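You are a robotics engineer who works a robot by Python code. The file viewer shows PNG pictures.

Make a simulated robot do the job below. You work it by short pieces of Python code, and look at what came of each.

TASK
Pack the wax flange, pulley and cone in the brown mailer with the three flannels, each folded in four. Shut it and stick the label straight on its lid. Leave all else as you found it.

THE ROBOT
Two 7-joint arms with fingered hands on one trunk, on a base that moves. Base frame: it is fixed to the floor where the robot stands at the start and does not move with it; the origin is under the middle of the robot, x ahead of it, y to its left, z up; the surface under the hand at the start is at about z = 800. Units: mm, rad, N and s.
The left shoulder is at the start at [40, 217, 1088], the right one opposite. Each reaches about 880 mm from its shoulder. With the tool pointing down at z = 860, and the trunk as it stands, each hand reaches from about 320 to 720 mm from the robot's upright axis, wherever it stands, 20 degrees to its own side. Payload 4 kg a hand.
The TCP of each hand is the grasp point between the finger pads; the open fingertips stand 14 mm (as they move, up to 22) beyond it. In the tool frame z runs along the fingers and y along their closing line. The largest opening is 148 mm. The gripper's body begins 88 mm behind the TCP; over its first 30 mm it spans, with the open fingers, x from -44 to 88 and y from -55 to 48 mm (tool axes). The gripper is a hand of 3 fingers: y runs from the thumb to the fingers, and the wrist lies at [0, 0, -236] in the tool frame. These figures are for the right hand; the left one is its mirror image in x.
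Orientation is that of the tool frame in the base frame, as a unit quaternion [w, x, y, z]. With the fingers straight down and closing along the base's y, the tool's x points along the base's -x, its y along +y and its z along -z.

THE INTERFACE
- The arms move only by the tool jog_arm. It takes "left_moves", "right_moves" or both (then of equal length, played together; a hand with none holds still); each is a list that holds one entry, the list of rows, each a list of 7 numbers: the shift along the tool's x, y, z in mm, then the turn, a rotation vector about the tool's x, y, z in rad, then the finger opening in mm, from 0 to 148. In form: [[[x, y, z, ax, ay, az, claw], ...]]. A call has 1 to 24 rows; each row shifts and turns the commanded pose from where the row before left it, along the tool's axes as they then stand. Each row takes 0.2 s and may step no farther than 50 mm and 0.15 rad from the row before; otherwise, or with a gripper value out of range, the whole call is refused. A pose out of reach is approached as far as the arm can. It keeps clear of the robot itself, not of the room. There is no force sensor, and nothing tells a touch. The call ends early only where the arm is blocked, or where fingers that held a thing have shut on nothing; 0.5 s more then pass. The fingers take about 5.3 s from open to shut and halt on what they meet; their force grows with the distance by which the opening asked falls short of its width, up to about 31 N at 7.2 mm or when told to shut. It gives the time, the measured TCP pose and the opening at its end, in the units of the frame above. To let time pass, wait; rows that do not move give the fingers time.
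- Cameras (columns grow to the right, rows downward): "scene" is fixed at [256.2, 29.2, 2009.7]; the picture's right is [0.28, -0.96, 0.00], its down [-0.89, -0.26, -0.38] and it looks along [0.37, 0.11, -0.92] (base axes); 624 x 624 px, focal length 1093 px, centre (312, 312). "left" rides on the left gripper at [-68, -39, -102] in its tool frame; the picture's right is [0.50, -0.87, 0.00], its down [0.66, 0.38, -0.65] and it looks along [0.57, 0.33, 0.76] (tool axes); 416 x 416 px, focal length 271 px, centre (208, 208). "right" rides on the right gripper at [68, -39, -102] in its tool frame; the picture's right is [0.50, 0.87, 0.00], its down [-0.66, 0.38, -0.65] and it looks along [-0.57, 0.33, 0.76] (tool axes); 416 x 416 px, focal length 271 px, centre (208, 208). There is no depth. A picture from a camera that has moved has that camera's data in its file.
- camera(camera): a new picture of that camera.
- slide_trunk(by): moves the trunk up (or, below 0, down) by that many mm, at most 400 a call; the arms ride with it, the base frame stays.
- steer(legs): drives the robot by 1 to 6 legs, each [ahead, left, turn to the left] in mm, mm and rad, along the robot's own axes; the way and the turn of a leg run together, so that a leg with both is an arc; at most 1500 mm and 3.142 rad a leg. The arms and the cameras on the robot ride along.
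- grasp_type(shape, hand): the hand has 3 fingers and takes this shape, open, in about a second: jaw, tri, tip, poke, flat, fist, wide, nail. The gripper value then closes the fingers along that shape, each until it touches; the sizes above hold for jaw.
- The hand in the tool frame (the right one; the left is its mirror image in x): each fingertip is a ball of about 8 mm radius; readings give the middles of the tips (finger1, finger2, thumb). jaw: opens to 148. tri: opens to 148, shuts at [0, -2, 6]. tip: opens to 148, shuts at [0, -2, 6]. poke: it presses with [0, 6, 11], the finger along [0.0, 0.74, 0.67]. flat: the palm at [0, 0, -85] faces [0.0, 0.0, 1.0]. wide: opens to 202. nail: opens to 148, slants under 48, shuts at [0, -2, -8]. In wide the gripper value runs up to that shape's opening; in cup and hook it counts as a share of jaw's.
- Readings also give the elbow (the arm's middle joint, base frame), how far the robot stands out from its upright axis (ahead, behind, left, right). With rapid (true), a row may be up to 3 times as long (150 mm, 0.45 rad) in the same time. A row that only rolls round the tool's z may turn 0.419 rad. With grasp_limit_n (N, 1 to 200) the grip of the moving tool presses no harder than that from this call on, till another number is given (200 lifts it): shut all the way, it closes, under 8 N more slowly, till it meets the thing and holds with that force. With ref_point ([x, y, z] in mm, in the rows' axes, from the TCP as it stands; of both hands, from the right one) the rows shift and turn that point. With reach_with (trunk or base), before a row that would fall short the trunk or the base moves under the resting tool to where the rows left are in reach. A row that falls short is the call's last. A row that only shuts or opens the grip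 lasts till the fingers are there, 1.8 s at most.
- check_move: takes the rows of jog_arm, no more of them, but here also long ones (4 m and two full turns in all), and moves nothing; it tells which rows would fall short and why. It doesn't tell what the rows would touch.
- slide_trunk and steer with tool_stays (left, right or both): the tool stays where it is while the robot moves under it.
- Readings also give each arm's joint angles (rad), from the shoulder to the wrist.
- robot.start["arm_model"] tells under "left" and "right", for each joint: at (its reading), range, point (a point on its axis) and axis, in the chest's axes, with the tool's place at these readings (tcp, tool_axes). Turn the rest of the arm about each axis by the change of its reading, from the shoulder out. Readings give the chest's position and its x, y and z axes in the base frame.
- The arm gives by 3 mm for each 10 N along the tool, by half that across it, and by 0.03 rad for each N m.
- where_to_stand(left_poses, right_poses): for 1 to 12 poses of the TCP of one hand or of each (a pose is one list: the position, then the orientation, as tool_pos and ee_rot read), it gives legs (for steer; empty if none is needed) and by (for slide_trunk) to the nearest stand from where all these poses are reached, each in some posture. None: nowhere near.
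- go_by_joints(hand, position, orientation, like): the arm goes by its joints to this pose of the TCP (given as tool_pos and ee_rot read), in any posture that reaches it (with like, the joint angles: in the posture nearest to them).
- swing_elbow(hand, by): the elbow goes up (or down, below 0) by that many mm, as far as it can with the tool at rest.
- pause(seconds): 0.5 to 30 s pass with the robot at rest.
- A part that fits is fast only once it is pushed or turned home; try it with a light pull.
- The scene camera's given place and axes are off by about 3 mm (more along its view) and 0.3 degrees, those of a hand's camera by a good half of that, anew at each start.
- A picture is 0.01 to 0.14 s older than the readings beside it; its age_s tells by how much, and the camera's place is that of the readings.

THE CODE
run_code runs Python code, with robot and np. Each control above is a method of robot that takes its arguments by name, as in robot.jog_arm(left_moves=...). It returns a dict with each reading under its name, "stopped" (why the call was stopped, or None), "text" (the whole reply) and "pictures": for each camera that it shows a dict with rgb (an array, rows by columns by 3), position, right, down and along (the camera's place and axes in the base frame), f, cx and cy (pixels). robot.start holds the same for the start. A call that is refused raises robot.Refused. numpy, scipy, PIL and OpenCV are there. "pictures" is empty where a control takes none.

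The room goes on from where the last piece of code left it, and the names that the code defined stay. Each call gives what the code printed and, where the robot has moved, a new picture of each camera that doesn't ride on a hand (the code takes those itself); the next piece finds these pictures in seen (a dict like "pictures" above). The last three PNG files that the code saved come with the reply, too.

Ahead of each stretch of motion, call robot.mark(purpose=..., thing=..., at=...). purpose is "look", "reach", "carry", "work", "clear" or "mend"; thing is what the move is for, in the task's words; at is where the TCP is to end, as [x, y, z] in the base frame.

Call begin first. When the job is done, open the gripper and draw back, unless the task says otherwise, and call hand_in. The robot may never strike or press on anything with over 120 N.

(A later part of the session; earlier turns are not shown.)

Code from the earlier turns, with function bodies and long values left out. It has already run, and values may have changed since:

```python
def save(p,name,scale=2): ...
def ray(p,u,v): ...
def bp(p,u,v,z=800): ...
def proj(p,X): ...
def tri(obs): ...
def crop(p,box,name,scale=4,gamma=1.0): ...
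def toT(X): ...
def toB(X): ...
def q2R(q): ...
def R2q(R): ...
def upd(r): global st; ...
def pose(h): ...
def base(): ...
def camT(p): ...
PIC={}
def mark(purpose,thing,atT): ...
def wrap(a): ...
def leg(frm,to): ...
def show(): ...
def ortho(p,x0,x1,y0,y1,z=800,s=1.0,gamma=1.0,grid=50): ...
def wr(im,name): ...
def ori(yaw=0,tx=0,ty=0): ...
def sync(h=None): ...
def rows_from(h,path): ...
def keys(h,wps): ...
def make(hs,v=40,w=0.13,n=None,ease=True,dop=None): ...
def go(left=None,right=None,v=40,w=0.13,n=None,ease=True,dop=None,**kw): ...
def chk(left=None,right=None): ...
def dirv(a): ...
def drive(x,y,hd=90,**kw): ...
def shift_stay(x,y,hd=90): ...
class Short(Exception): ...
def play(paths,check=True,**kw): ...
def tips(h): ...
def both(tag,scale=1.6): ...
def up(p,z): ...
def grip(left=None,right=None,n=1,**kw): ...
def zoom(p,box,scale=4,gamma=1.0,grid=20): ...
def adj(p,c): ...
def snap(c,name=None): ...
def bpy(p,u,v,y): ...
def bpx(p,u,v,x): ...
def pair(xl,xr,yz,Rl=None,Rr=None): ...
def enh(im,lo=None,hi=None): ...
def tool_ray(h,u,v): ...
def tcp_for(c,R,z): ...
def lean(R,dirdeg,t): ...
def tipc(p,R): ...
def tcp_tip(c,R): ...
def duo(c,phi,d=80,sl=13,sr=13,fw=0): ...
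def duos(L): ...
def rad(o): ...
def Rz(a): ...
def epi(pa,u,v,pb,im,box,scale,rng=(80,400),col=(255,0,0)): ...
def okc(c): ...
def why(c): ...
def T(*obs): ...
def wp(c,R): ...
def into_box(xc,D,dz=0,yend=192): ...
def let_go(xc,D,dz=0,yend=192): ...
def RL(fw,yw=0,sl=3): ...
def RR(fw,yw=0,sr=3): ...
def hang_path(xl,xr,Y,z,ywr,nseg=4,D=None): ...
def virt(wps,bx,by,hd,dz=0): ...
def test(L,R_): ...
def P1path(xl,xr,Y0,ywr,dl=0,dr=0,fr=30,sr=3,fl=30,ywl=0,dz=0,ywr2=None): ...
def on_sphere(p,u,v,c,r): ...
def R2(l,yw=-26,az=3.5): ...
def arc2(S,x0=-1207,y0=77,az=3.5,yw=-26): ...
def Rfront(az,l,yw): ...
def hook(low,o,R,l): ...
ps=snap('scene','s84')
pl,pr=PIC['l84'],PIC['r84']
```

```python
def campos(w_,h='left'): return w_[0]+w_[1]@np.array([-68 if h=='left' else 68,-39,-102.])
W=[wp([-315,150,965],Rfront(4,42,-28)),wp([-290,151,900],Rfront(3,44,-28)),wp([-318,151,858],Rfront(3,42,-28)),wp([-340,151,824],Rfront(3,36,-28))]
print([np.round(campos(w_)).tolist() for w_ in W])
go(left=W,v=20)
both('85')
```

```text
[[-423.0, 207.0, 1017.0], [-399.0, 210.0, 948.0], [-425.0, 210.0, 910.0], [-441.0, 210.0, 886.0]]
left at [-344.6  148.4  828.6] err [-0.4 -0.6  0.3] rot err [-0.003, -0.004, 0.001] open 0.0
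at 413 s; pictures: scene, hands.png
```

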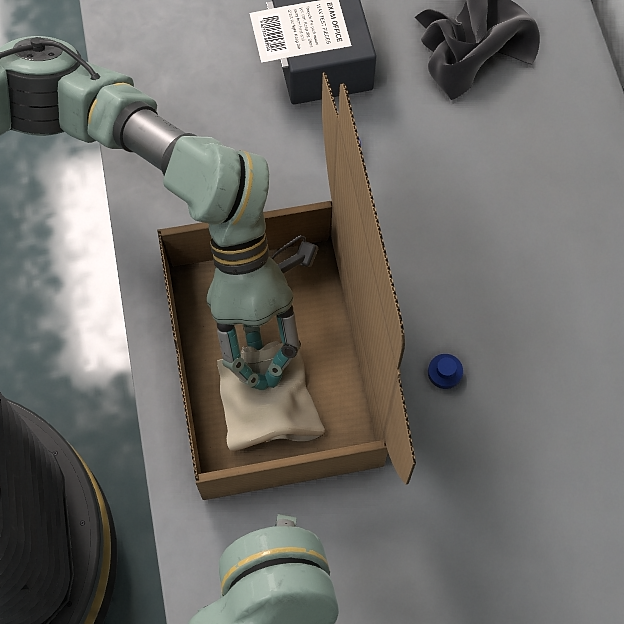

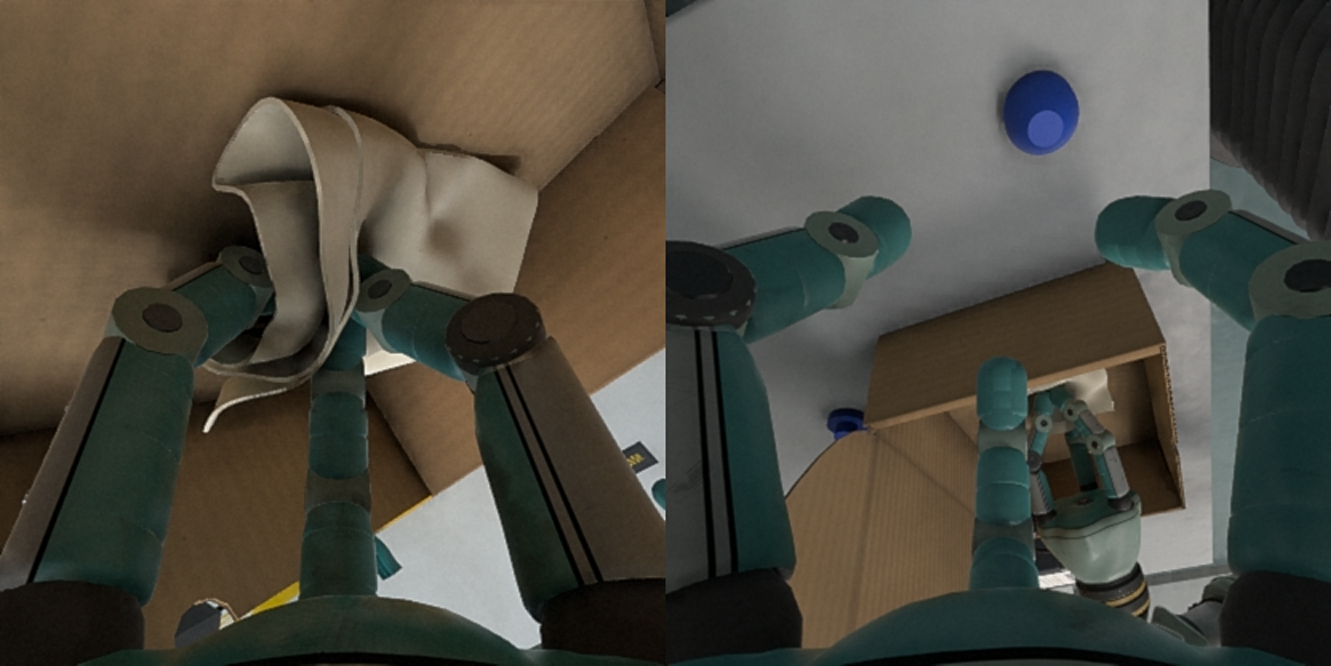

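```python
mark('clear','cream flannel',[-420,120,960])
grip(left=28)
go(left=[wp([-346,151,832],Rfront(3,27,-28))+(54,),wp([-366,151,836],Rfront(3,22,-28))+(62,),wp([-385,145,880],Rfront(3,18,-28))+(62,),wp([-420,125,965],Rfront(3,12,-20))+(62,)],v=18)
both('86')
ps=snap('scene','s86'); pl=PIC['l86']
wr(np.hstack([ortho(ps,-540,-200,30,290,812,2),ortho(pl,-540,-200,30,290,812,2)]),'a.png')
```

```text
left at [-344.5  148.3  828.5] err [-0.3 -0.7  0.2] rot err [-0.003, -0.001, 0.001] open 29.6
left at [-422.2  122.3  970.5] err [-0.4 -0.7 -0.2] rot err [-0.005, -0.005, 0.001] open 62.0
at 417 s; pictures: scene, hands.png, a.png
```

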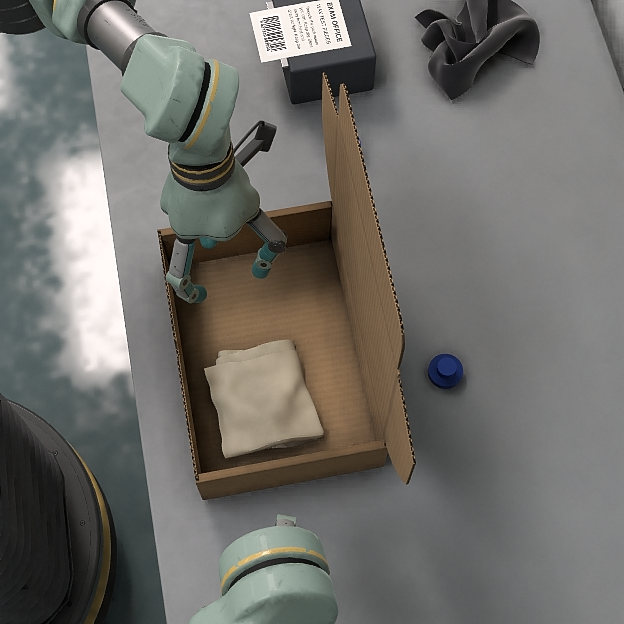

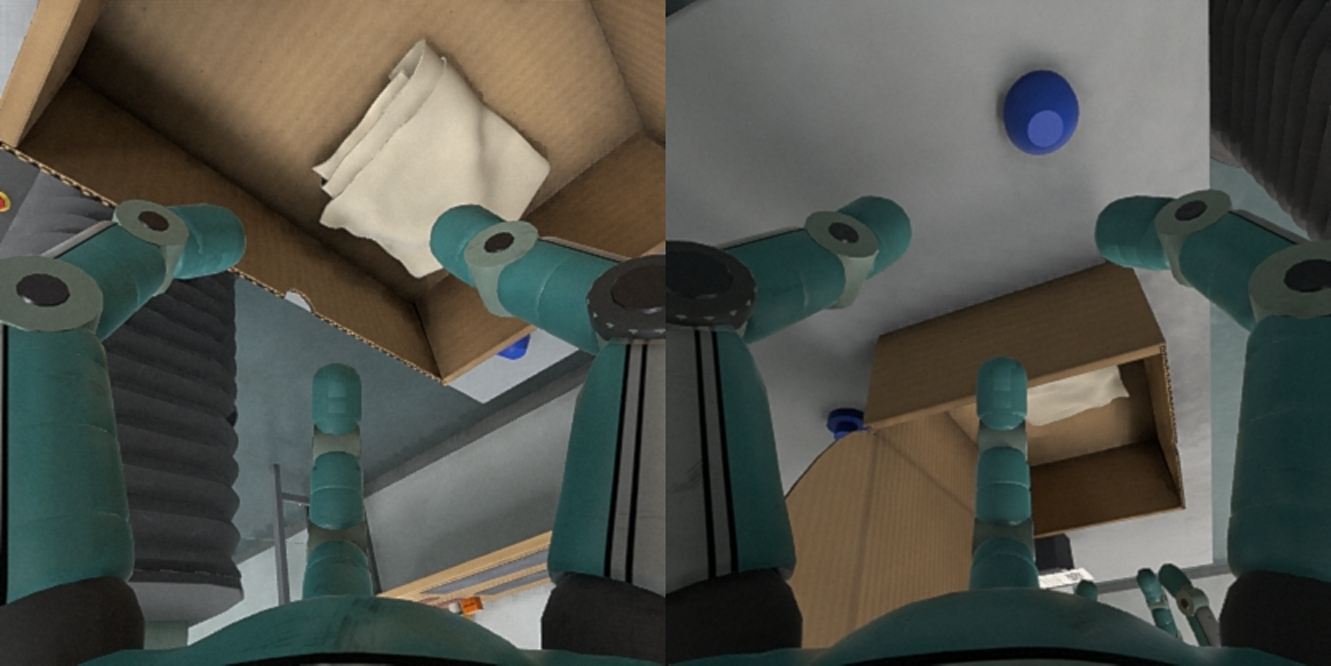

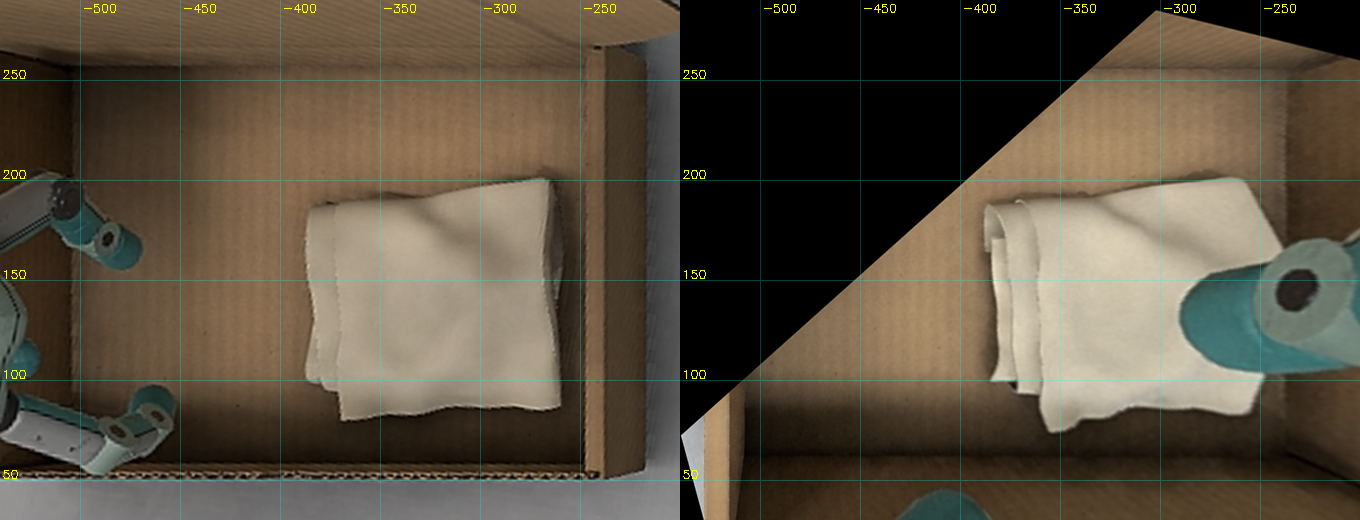

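```python
wr(zoom(ps,[400,0,560,115],7,0.5,10),'a.png')
def crop_at(p,X,half=45,s=6,g=0.7):
    u,v=proj(p,np.array(X,float)); u=int(np.clip(u,half,416-half)); v=int(np.clip(v,half,416-half))
    return zoom(p,[u-half,v-half,u+half,v+half],s,g,10)
wr(np.hstack([crop_at(PIC[k],[-770,515,815],45,5,0.5) for k in ('r55','r63','r64')]),'b.png')
wr(np.hstack([crop_at(PIC[k],[-1050,470,815],50,4.5,0.8) for k in ('r73','l82','r64')]),'c.png')
print(sorted(PIC.keys())[:200])
```

```text
['l10', 'l11', 'l12', 'l13', 'l14', 'l15', 'l16', 'l17', 'l18', 'l19', 'l20', 'l21', 'l22', 'l23', 'l24', 'l25', 'l25a', 'l26', 'l26a', 'l27', 'l27a', 'l28', 'l3', 'l31', 'l32', 'l33a', 'l33b', 'l34', 'l35', 'l36', 'l37', 'l38', 'l38a', 'l39', 'l4', 'l40', 'l41', 'l42', 'l42a', 'l43', 'l44', 'l45', 'l46', 'l46a', 'l47', 'l47a', 'l48', 'l49', 'l5', 'l50', 'l51', 'l51a', 'l52', 'l53', 'l53a', 'l54', 'l55', 'l56', 'l57', 'l58', 'l59', 'l6', 'l60', 'l61', 'l62', 'l63', 'l64', 'l65', 'l66', 'l67', 'l68', 'l69', 'l7', 'l70', 'l71', 'l72', 'l73', 'l74', 'l75', 'l76', 'l77', 'l78', 'l79', 'l8', 'l80', 'l81', 'l82', 'l83', 'l84', 'l85', 'l86', 'l9', 'left0', 'left1', 'left2', 'r10', 'r11', 'r12', 'r13', 'r14', 'r15', 'r16', 'r17', 'r18', 'r19', 'r20', 'r21', 'r22', 'r23', 'r24', 'r25', 'r25a', 'r26', 'r26a', 'r27', 'r27a', 'r28', 'r29', 'r3', 'r30', 'r30a', 'r31', 'r32', 'r33', 'r34', 'r35', 'r36', 'r37', 'r38', 'r38a', 'r39', 'r4', 'r40', 'r41', 'r42', 'r43', 'r44', 'r45', 'r46', 'r46a', 'r47', 'r48', 'r49', 'r49a', 'r5', 'r50', 'r51', 'r51a', 'r52', 'r52a', 'r52b', 'r53', 'r53a', 'r54', 'r55', 'r56', 'r57', 'r58', 'r59', 'r6', 'r60', 'r61', 'r62', 'r63', 'r64', 'r65', 'r66', 'r67', 'r68', 'r69', 'r7', 'r70', 'r71', 'r72', 'r73', 'r74', 'r75', 'r76', 'r77', 'r78', 'r79', 'r8', 'r80', 'r81', 'r82', 'r83',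 'r84', 'r85', 'r86', 'r9', 'right0', 'right1', 'right2', 's10', 's12', 's13', 's14', 's15', 's16', 's17']
at 417 s; pictures: a.png, b.png, c.png
```

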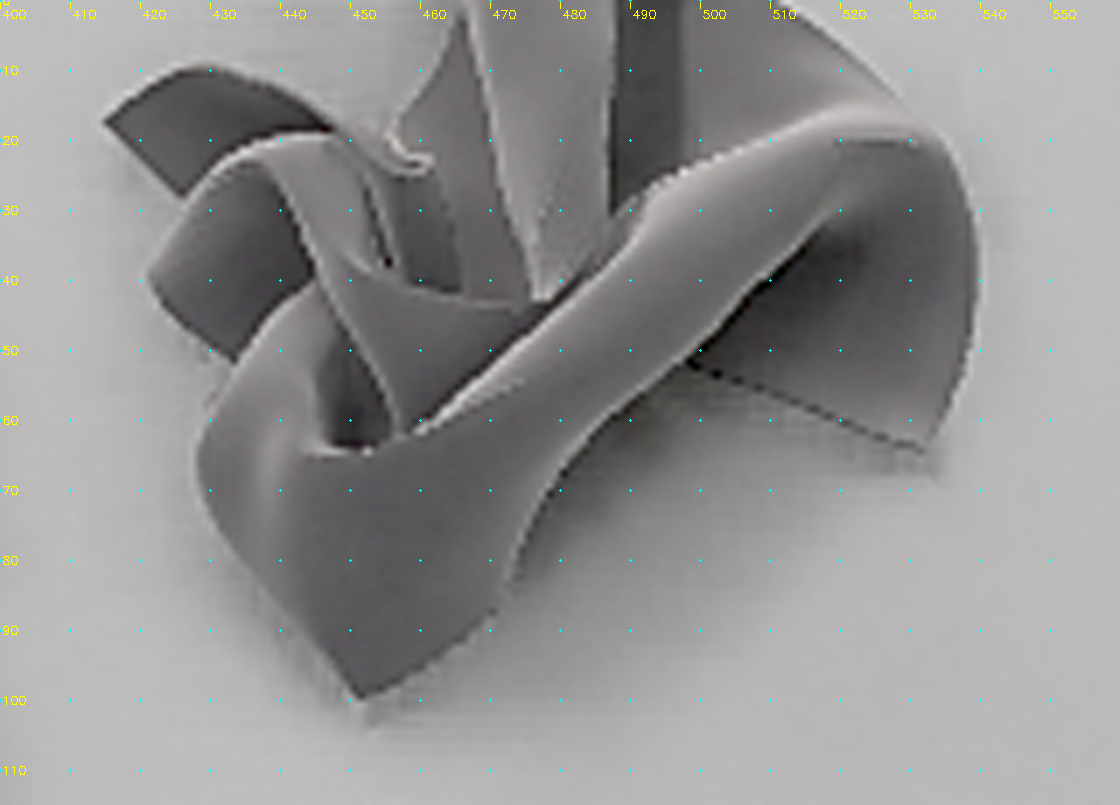

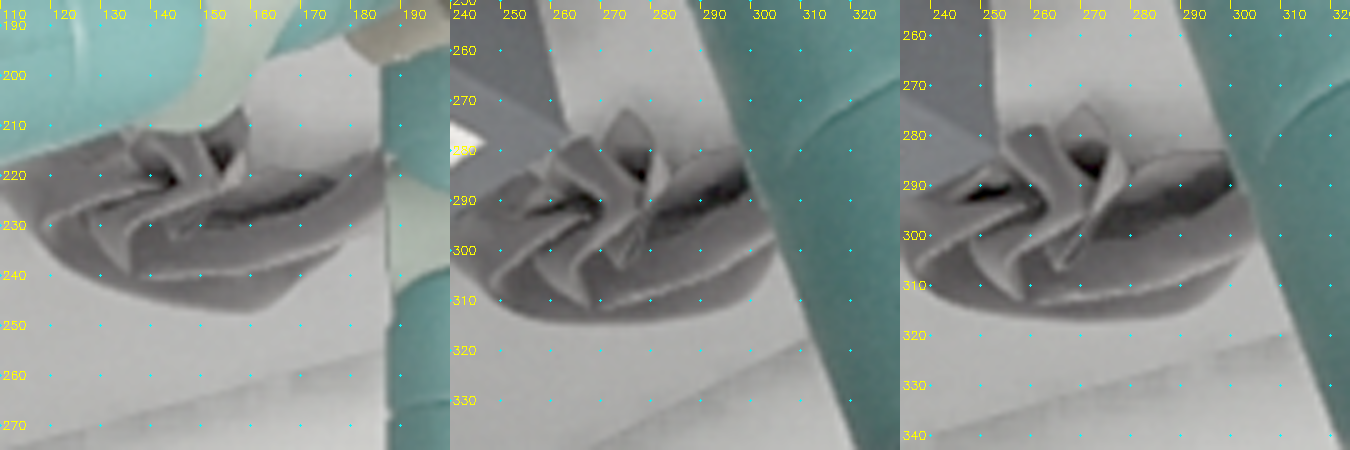

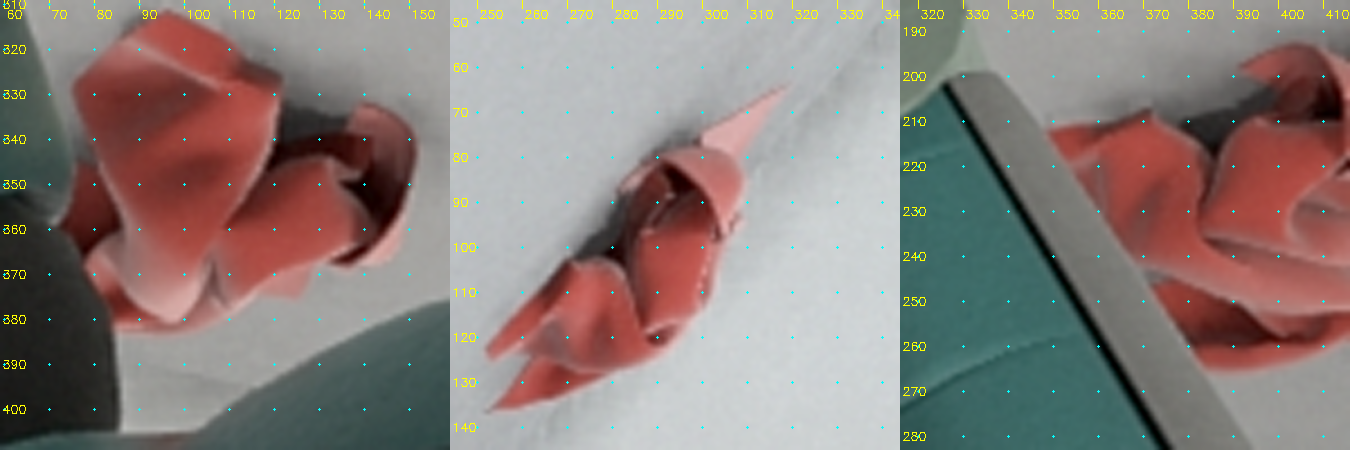

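```python
def drive2(*poses,**kw):
    b=base(); L=[]
    for x,y,hd in poses:
        t_=(x,y,np.radians(hd)); L.append(leg(b,t_)); b=t_
    r=upd(robot.steer(legs=L,**kw)); sync(); 
    if r.get('stopped'): print('STOPPED',r['stopped'])
    return r
mark('reach','red flannel',[-985,400,860])
drive2((-900,-400,90),(-1000,-275,90)); show()
Wl=[wp([-1150,290,940],lean(ori(70),90,12))+(50,)]; Wr=[wp([-900,330,935],lean(ori(-75),90,12))+(50,)]
print(test(Wl,Wr))
```

```text
t 421.8 base [-992. -270.] 90.4 chest z 1086.1
left [-1068.6   268.2   971. ] y [-0.27 -0.96 -0.07] z [ 0.21  0.02 -0.98] open 62.0 jaw q [1.688, 0.449, -1.374, 1.515, 2.403, -1.991, -1.667] elb [-1341.   106.  1133.]
right [-730.3  266.9  956.3] y [-0.75 -0.65  0.12] z [-0.14 -0.02 -0.99] open 59.2 jaw q [1.717, 0.787, -1.464, 1.51, -2.091, 2.115, 0.902] elb [-539.   47. 1131.]
(True, [])
at 422 s; pictures: scene
```

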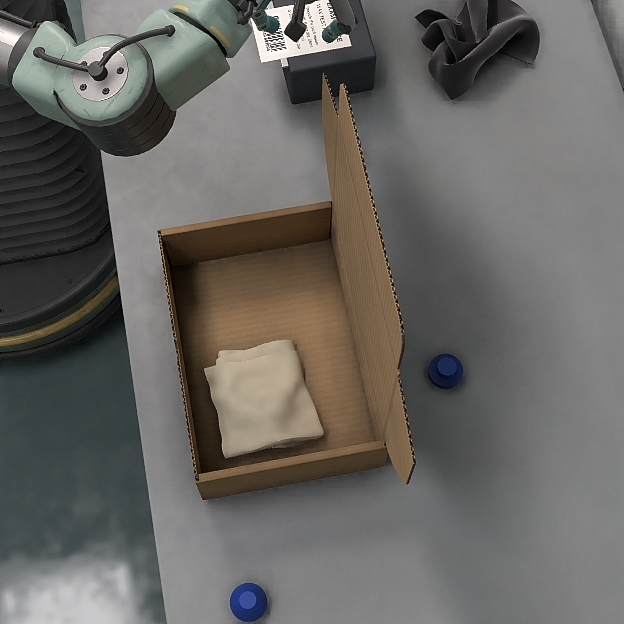

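```python
Wl=[wp([-1130,375,950],lean(ori(85),80,18))+(70,)]; Wr=[wp([-935,370,930],lean(ori(-80),100,18))+(70,)]
go(left=Wl,right=Wr,v=40,w=0.14)
show(); both('87')
pl,pr=PIC['l87'],PIC['r87']
wr(np.hstack([crop_at(pl,[-1050,470,815],110,3,0.7),crop_at(pr,[-1050,470,815],110,3,0.7)]),'a.png')
```

```text
left at [-1129.9   373.2   955.1] err [-1.6  0.3 -0.7] rot err [-0.001, -0.002, 0.002] open 69.6
right at [-936.8  368.7  934.8] err [-0.2  0.9 -0.9] rot err [0.0, -0.001, 0.001] open 69.0
t 425.8 base [-992. -270.] 90.4 chest z 1086.1
left [-1129.9   373.2   955.1] y [ 1.   -0.09  0.03] z [ 0.06  0.3  -0.95] open 69.6 jaw q [1.805, 0.45, -1.667, 1.365, 2.059, -1.656, -0.237] elb [-1342.   101.  1163.]
right [-936.8  368.7  934.8] y [-0.98 -0.17 -0.  ] z [-0.05  0.3  -0.95] open 69.0 jaw q [1.606, 0.283, -1.374, 1.328, -2.449, 1.913, 1.803] elb [-703.  129. 1106.]
at 426 s; pictures: scene, hands.png, a.png
```

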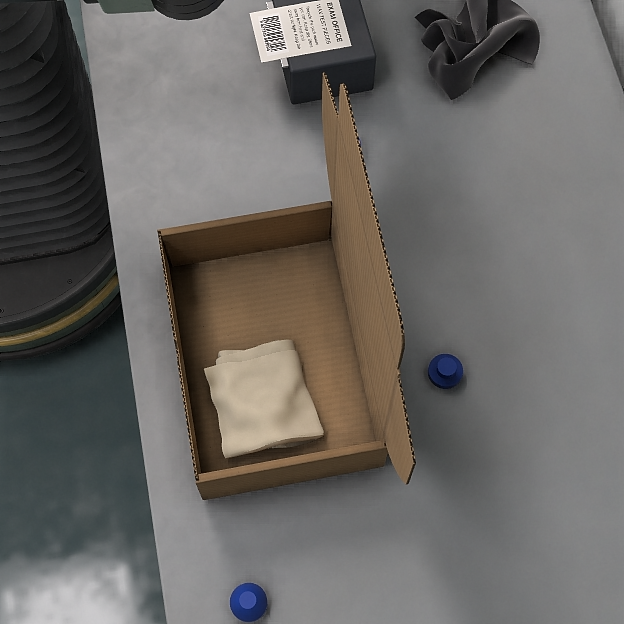

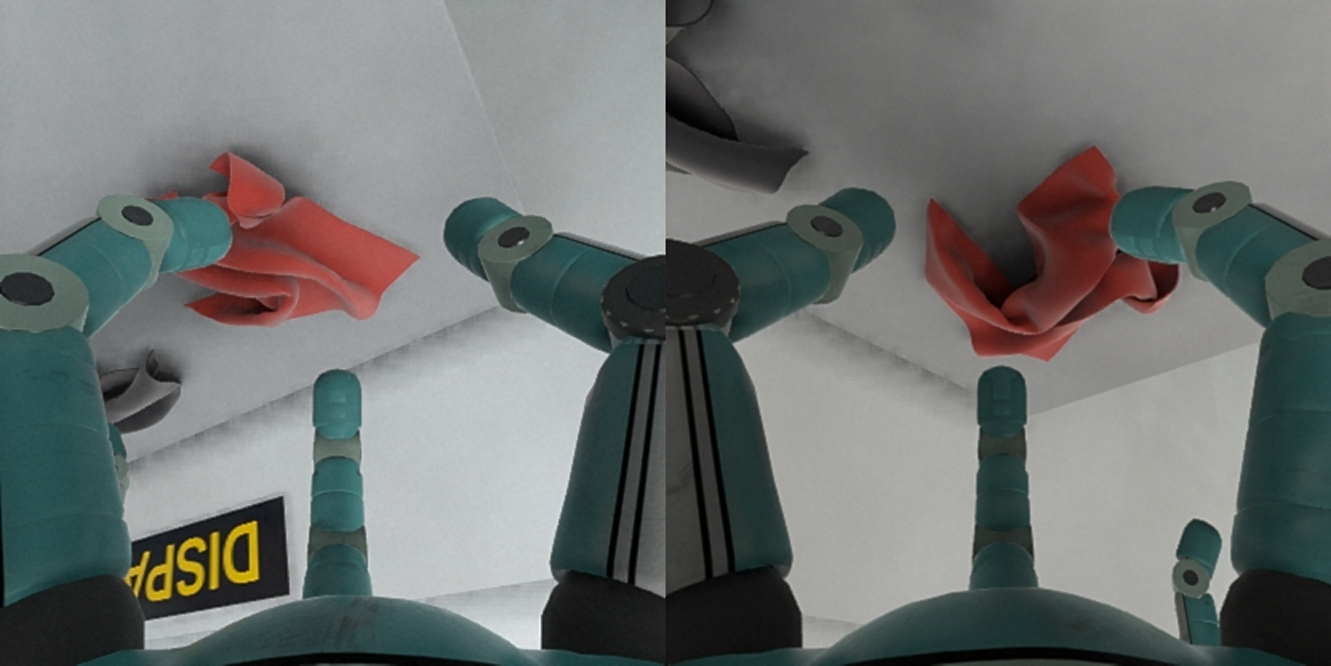

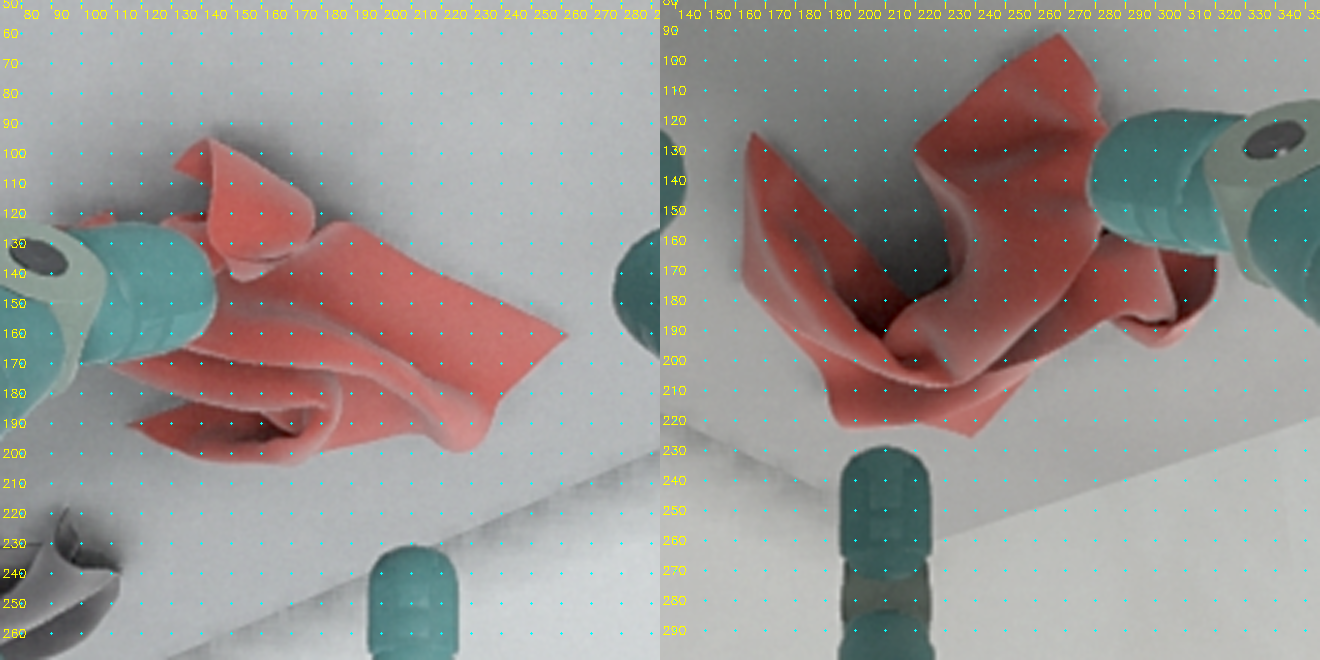

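```python
print('C1'); T((pl,115,191),(pr,166,123))
print('C2'); T((pl,262,160),(pr,238,225))
print('C3'); T((pr,268,90),(PIC['r73'],95,311))
print('C4'); T((pl,131,104),(PIC['r64'],391,198))
wr(np.hstack([ortho(pl,-1200,-900,340,620,810,2,0.7),ortho(pr,-1200,-900,340,620,810,2,0.7)]),'a.png')
wr(zoom(pr,[150,80,330,235],6,0.6,10),'b.png')
wr(zoom(pl,[90,85,270,215],6,0.8,10),'c.png')
```

```text
C1
[-935.  469.  801.] err 0.2 from left 266
C2
[-1115.   552.   800.] err 0.4 from left 236
C3
[-978.  375.  802.] err 0.1 from left 215
C4
[-1051.   390.   802.] err 0.1 from left 173
at 426 s; pictures: a.png, b.png, c.png
```

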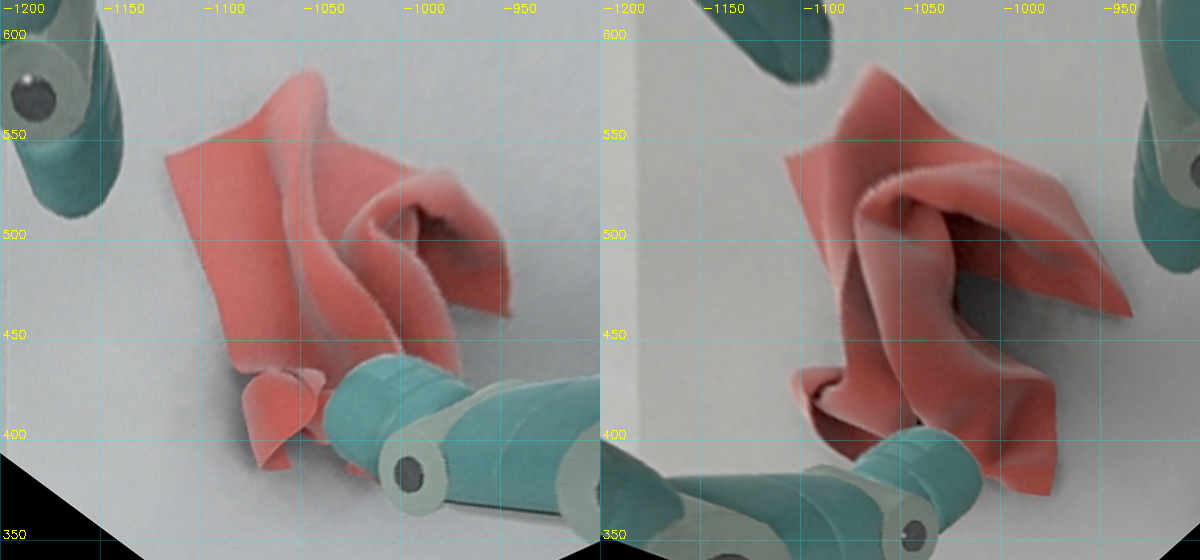

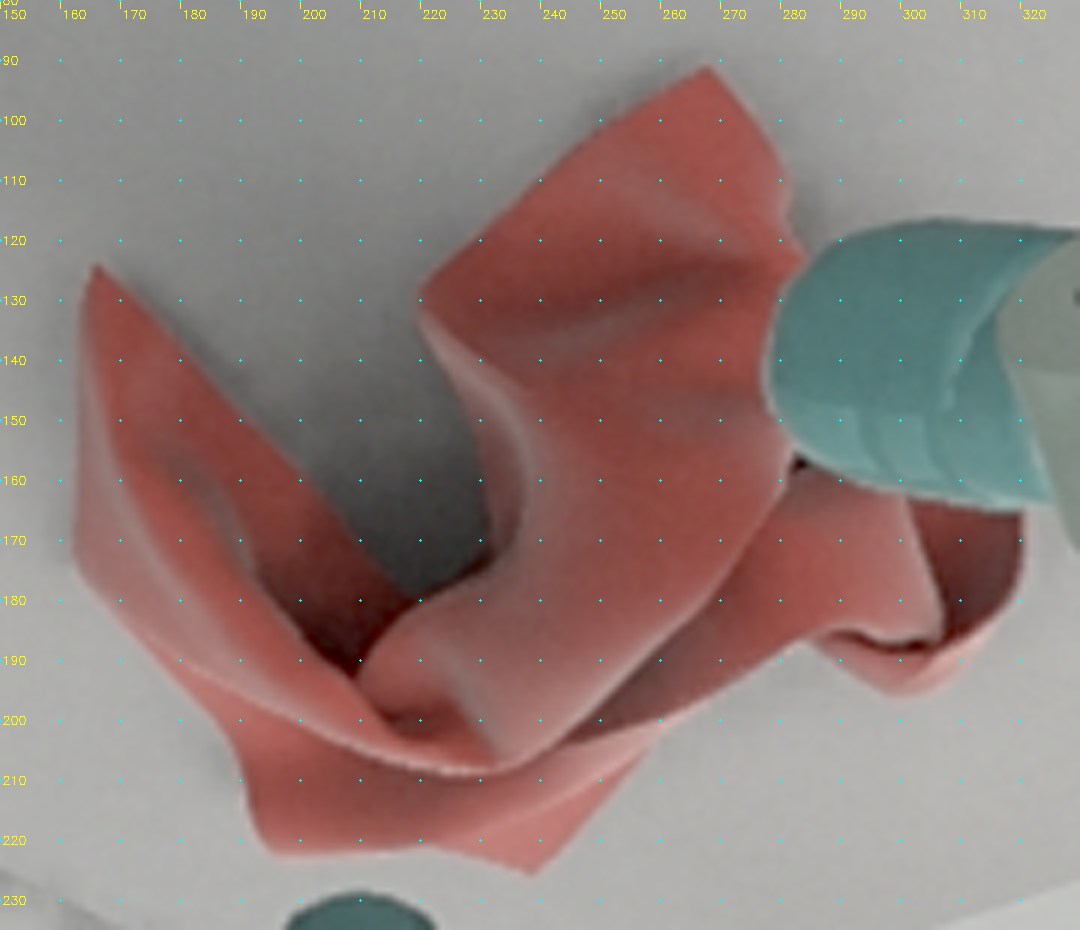

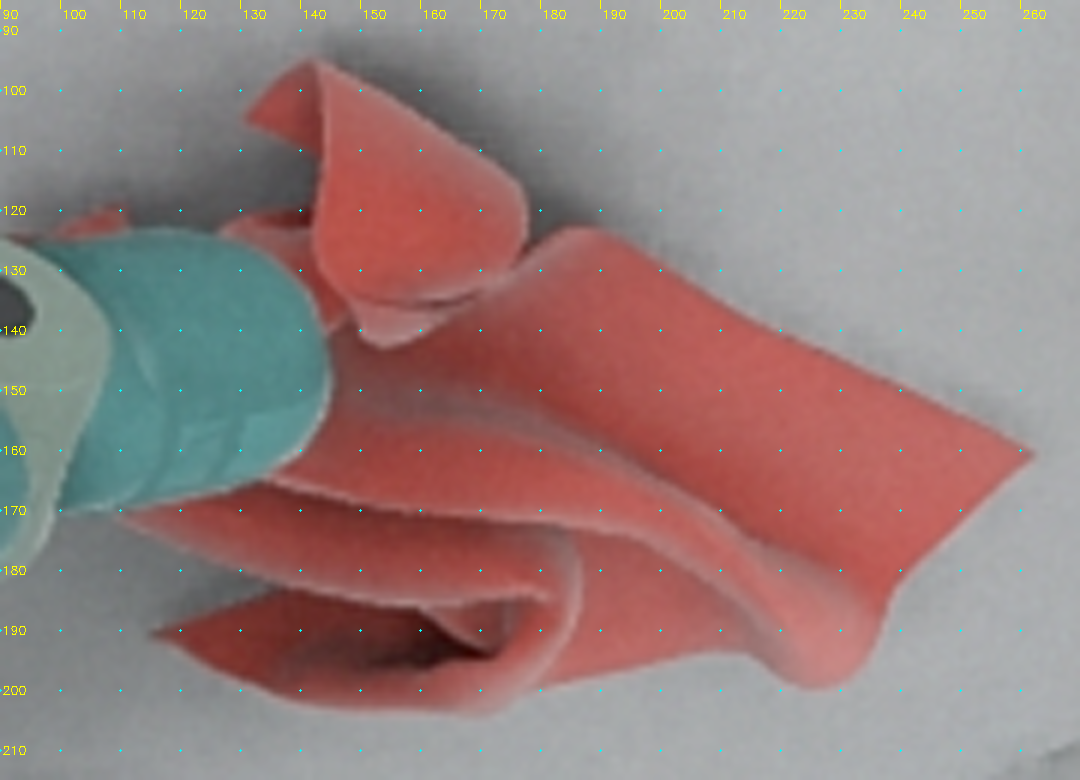

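```python
mark('reach','red flannel',[-992,393,816])
Rr=ori(-22)
go(right=[wp([-985,390,875],Rr)+(48,)],left=[wp([-1160,300,950],lean(ori(45),45,25))+(50,)],v=30,w=0.14)
show(); both('88')
pl,pr=PIC['l88'],PIC['r88']
wr(np.hstack([ortho(pl,-1080,-930,340,480,804,4,0.7,10),ortho(pr,-1080,-930,340,480,804,4,0.7,10)]),'a.png')
```

```text
right hand would fall short: row 9 (row 9: the arm is stretched; short by 4.0 mm and 0.052 rad; no clear posture reaches the last pose from here; it does with the base 100.0 mm ahead and 0.0 to the left; it does with the tool turned by [-0.175, -0.209, 0.0] rad about the base axes; with reach_with the robot looks for a place from which the rows are in reach)
left fingertips at the last pose, as now bent (base frame): [[1415.0, 474.0, 934.0], [1395.0, 410.0, 965.0], [1466.0, 423.0, 950.0]]
right fingertips at the last pose, as now bent (base frame): [[1273.0, 294.0, 875.0], [1347.0, 301.0, 874.0], [1316.0, 233.0, 874.0]]
Traceback (most recent call last):
  File "code147", line 3, in <module>
    go(right=[wp([-985,390,875],Rr)+(48,)],left=[wp([-1160,300,950],lean(ori(45),45,25))+(50,)],v=30,w=0.14)
    ~~^^^^^^^^^^^^^^^^^^^^^^^^^^^^^^^^^^^^^^^^^^^^^^^^^^^^^^^^^^^^^^^^^^^^^^^^^^^^^^^^^^^^^^^^^^^^^^^^^^^^^^
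  File "code7", line 60, in go
    return play(make(hs,v,w,n,ease,dop),**kw)
  File "code11", line 8, in play
    if 'every row is in reach' not in c: print(c['text']); raise Short('not moved')
                                                           ^^^^^^^^^^^^^^^^^^^^^^^^
Short: not moved
at 426 s; pictures: scene
```

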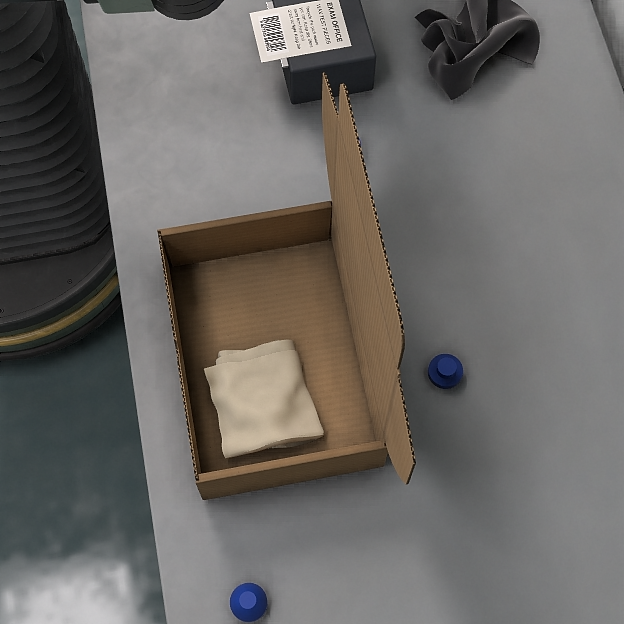

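```python
Wr=[wp([-985,390,875],Rr)+(48,),wp([-992,393,808],Rr),wp([-985,380,900],Rr)]
for bb in [(-975,-232,93),(-975,-232,96)]: print(bb,test(None,virt(Wr,*bb)))
drive(-975,-232,95); show()
go(right=[wp([-985,390,875],Rr)+(48,)],left=[wp([-1170,320,950],lean(ori(45),45,25))+(50,)],v=30,w=0.14)
show(); both('88')
pl,pr=PIC['l88'],PIC['r88']
wr(np.hstack([ortho(pl,-1080,-930,340,480,804,4,0.7,10),ortho(pr,-1080,-930,340,480,804,4,0.7,10)]),'a.png')
```

```text
(-975, -232, 93) (True, [])
(-975, -232, 96) (True, [])
t 427.6 base [-971. -232.] 94.9 chest z 1086.1
left [-1164.5   396.9   955.5] y [ 1.   -0.01  0.03] z [ 0.03  0.31 -0.95] open 69.6 jaw q [1.805, 0.45, -1.667, 1.365, 2.059, -1.656, -0.239] elb [-1354.   108.  1164.]
right [-971.6  407.8  935.5] y [-0.97 -0.25 -0.  ] z [-0.08  0.3  -0.95] open 69.0 jaw q [1.607, 0.283, -1.374, 1.328, -2.449, 1.913, 1.803] elb [-719.  188. 1106.]
left at [-1170.8   317.5   955.2] err [-0.4  0.7 -0.2] rot err [0.003, -0.002, 0.003] open 49.2
right at [-986.2  388.9  881.5] err [-0.4  0.8  0.5] rot err [0.001, 0.002, 0.002] open 46.4
t 430.3 base [-971. -232.] 94.9 chest z 1086.1
left [-1170.8   317.5   955.2] y [ 0.71 -0.71 -0.  ] z [ 0.3  0.3 -0.9] open 49.2 jaw q [1.663, 0.742, -1.431, 1.754, 2.066, -1.574, -0.948] elb [-1442.    56.  1118.]
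right [-986.2  388.9  881.5] y [-0.37 -0.93 -0.  ] z [-0.  0. -1.] open 46.4 jaw q [1.642, 0.112, -1.599, 0.942, -2.136, 1.939, 0.667] elb [-782.  190. 1112.]
at 430 s; pictures: scene, hands.png, a.png
```

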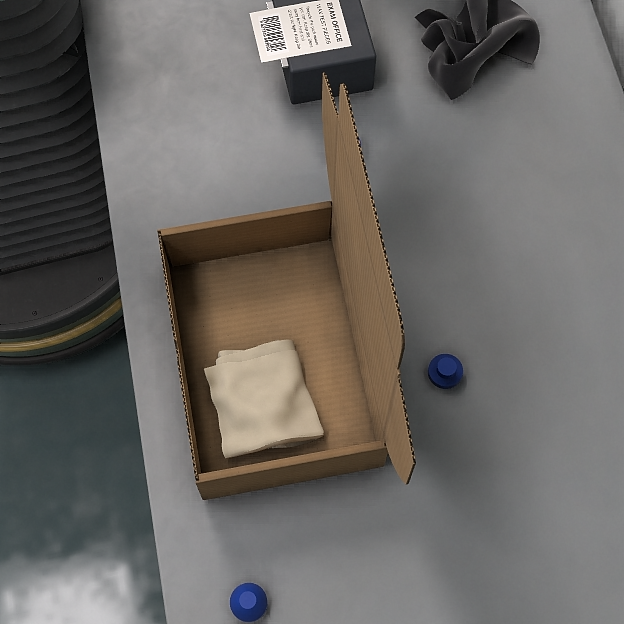

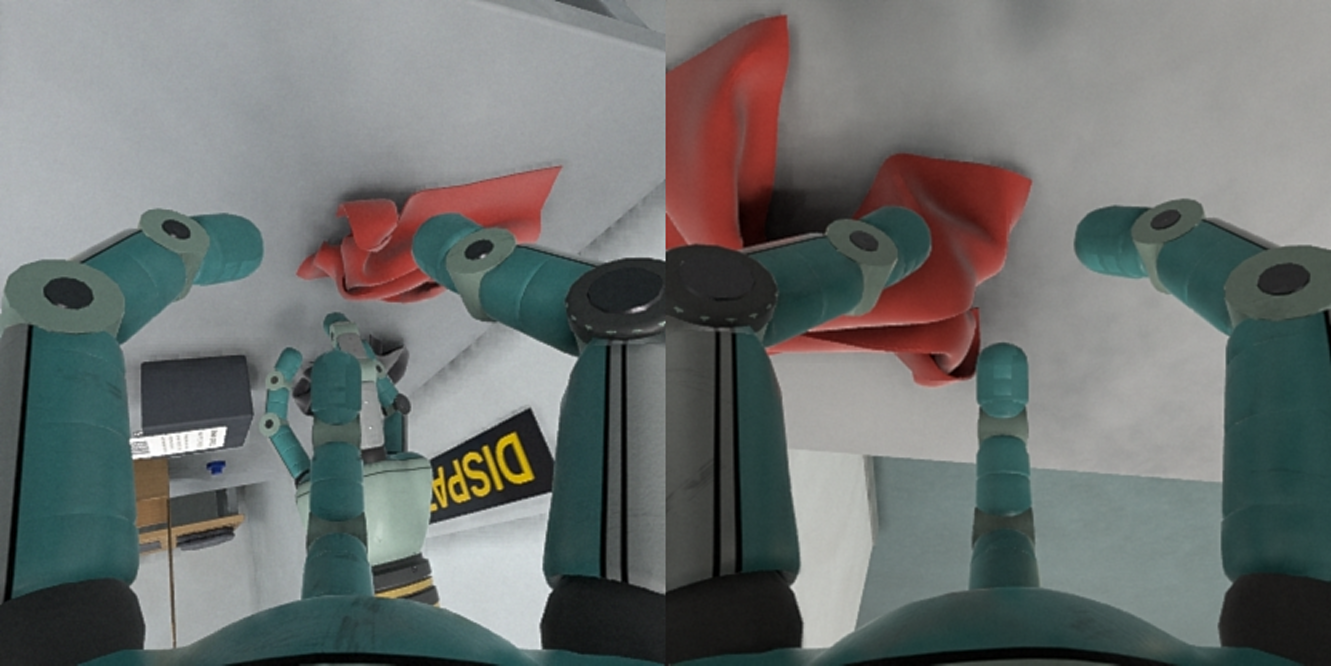

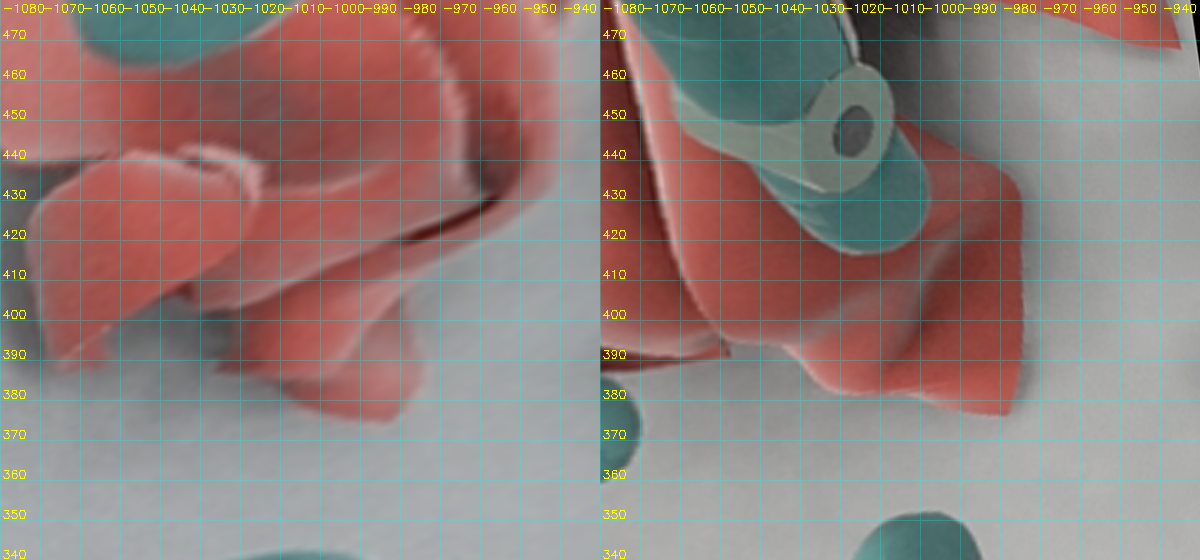

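```python
go(right=[wp([-993,393.5,830],Rr)+(45,),wp([-993,393.5,807.7],Rr)],v=18)
print(tips('right'))
grip(right=0)
print(tips('right'))
both('89')
```

```text
right at [-994.5  392.6  815.8] err [-0.7  1.   2.1] rot err [0.004, 0.0, 0.002] open 44.0
[[ -975.53   368.75   809.19]
 [-1024.41   388.2    809.38]
 [ -983.32   420.39   810.12]]
right at [-994.9  392.4  817.1] err [-1.2  0.8  3.4] rot err [0.003, 0.003, 0.002] open 0.0
[[ -988.02   385.01   808.85]
 [-1004.91   391.8    809.03]
 [ -992.5    402.01   809.33]]
at 434 s; pictures: scene, hands.png
```

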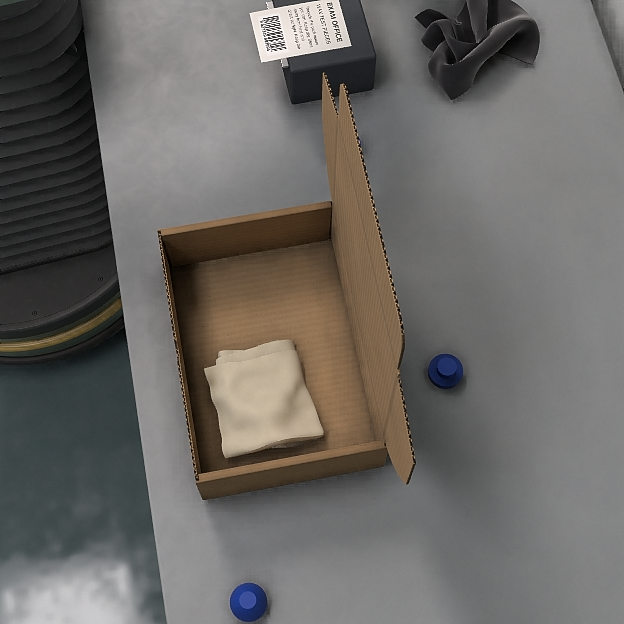

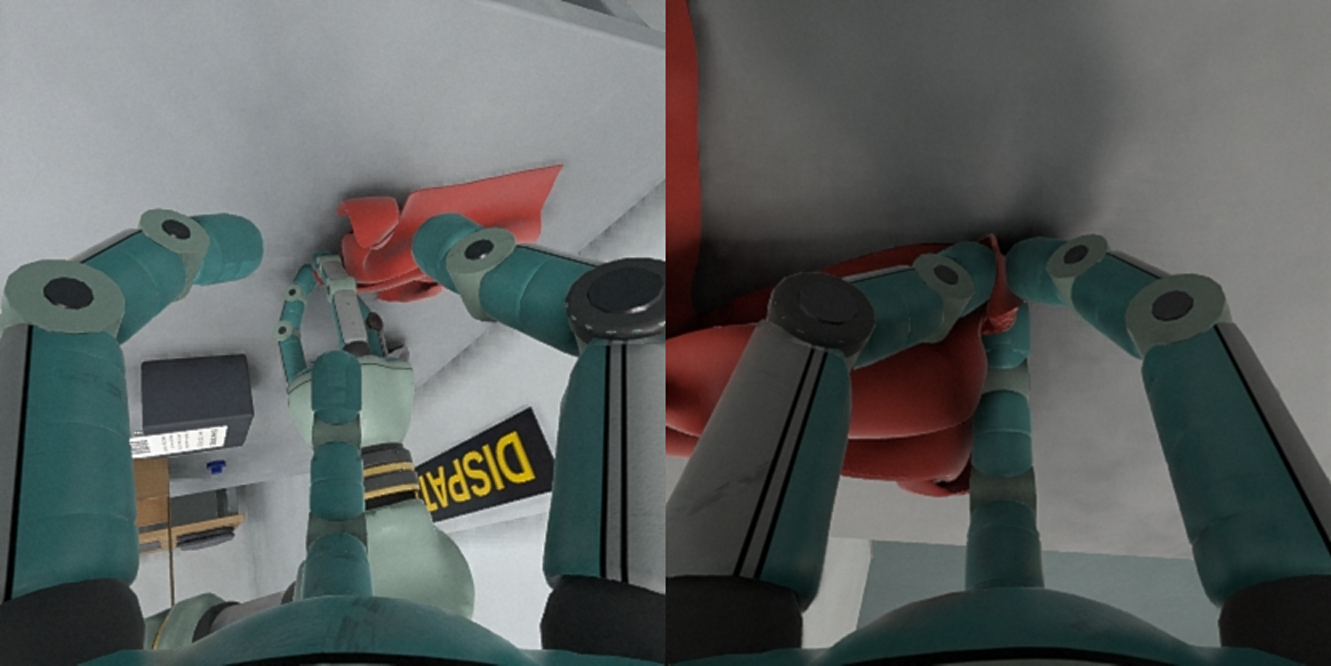

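```python
mark('carry','red flannel',[-1000,90,1165])
go(right=[wp([-996,392,840],Rr),wp([-1005,375,940],Rr)],left=[wp([-1175,310,955],lean(ori(42),40,28)),wp([-1190,280,965],lean(ori(35),30,38))],v=18)
both('90')
```

```text
left at [-1190.9   276.8   969.6] err [ 1.2  0.3 -0.2] rot err [0.003, -0.003, -0.002] open 49.2
right at [-1006.5   374.3   945.8] err [-0.7  1.1 -0.2] rot err [0.001, 0.002, 0.002] open 0.0
at 436 s; pictures: scene, hands.png
```

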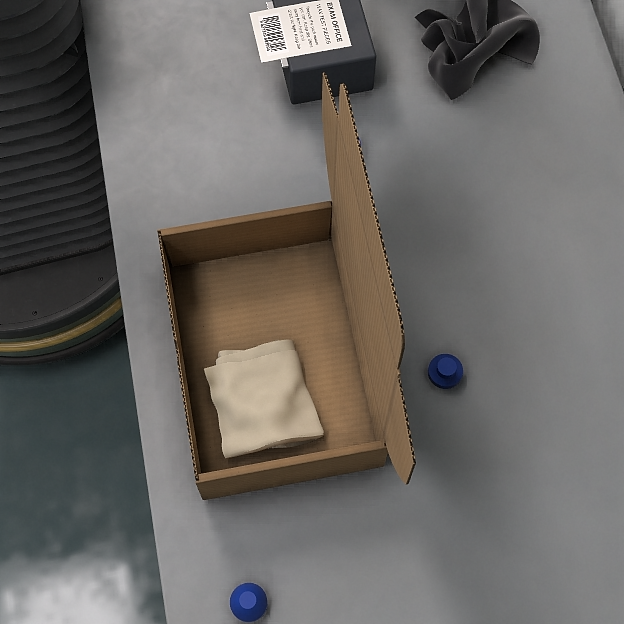

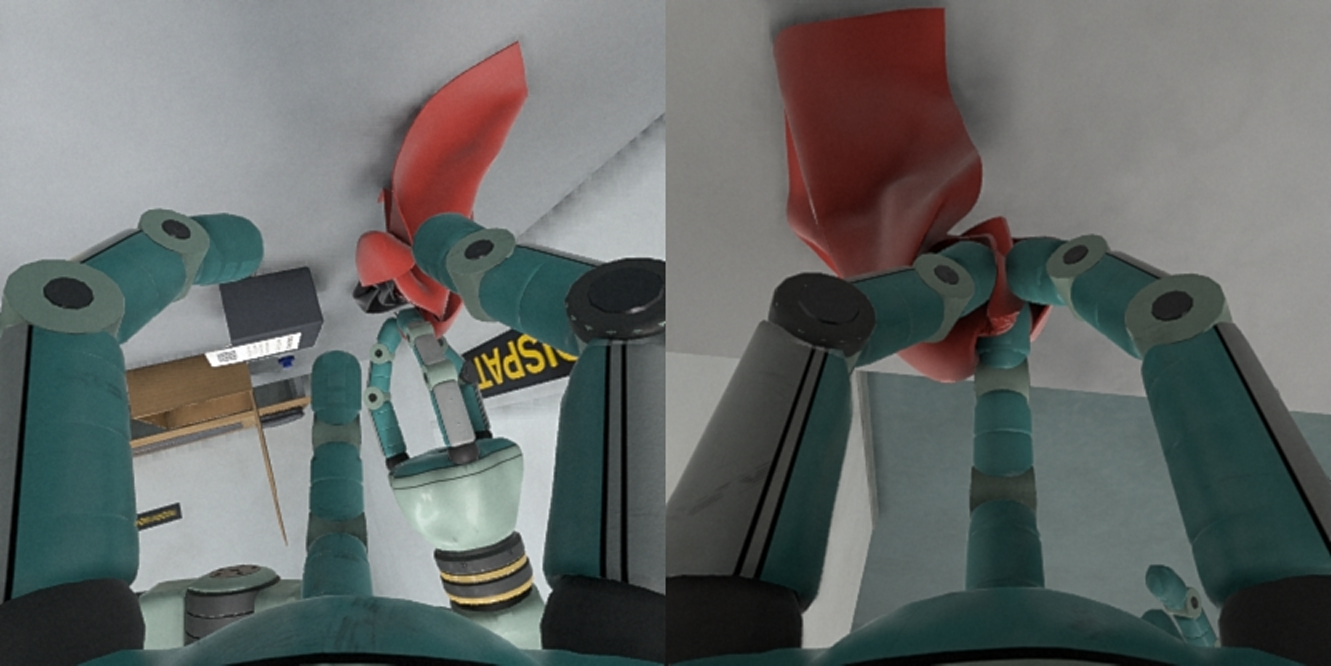

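```python
go(right=[wp([-1000,330,1060],lean(Rr,90,4)),wp([-975,270,1165],lean(Rr,90,8))],left=[wp([-1185,250,975],lean(ori(22),22,50)),wp([-1150,225,985],Rz(15)@ori(0,66,0))],v=22)
both('91')
```

```text
left at [-1154.1   221.5   987.7] err [ 0.7 -0.1  0.3] rot err [-0.002, 0.002, 0.004] open 49.4
right at [-976.2  268.  1170.6] err [-0.4  0.7 -0.1] rot err [-0.008, -0.001, 0.002] open 0.0
at 440 s; pictures: scene, hands.png
```

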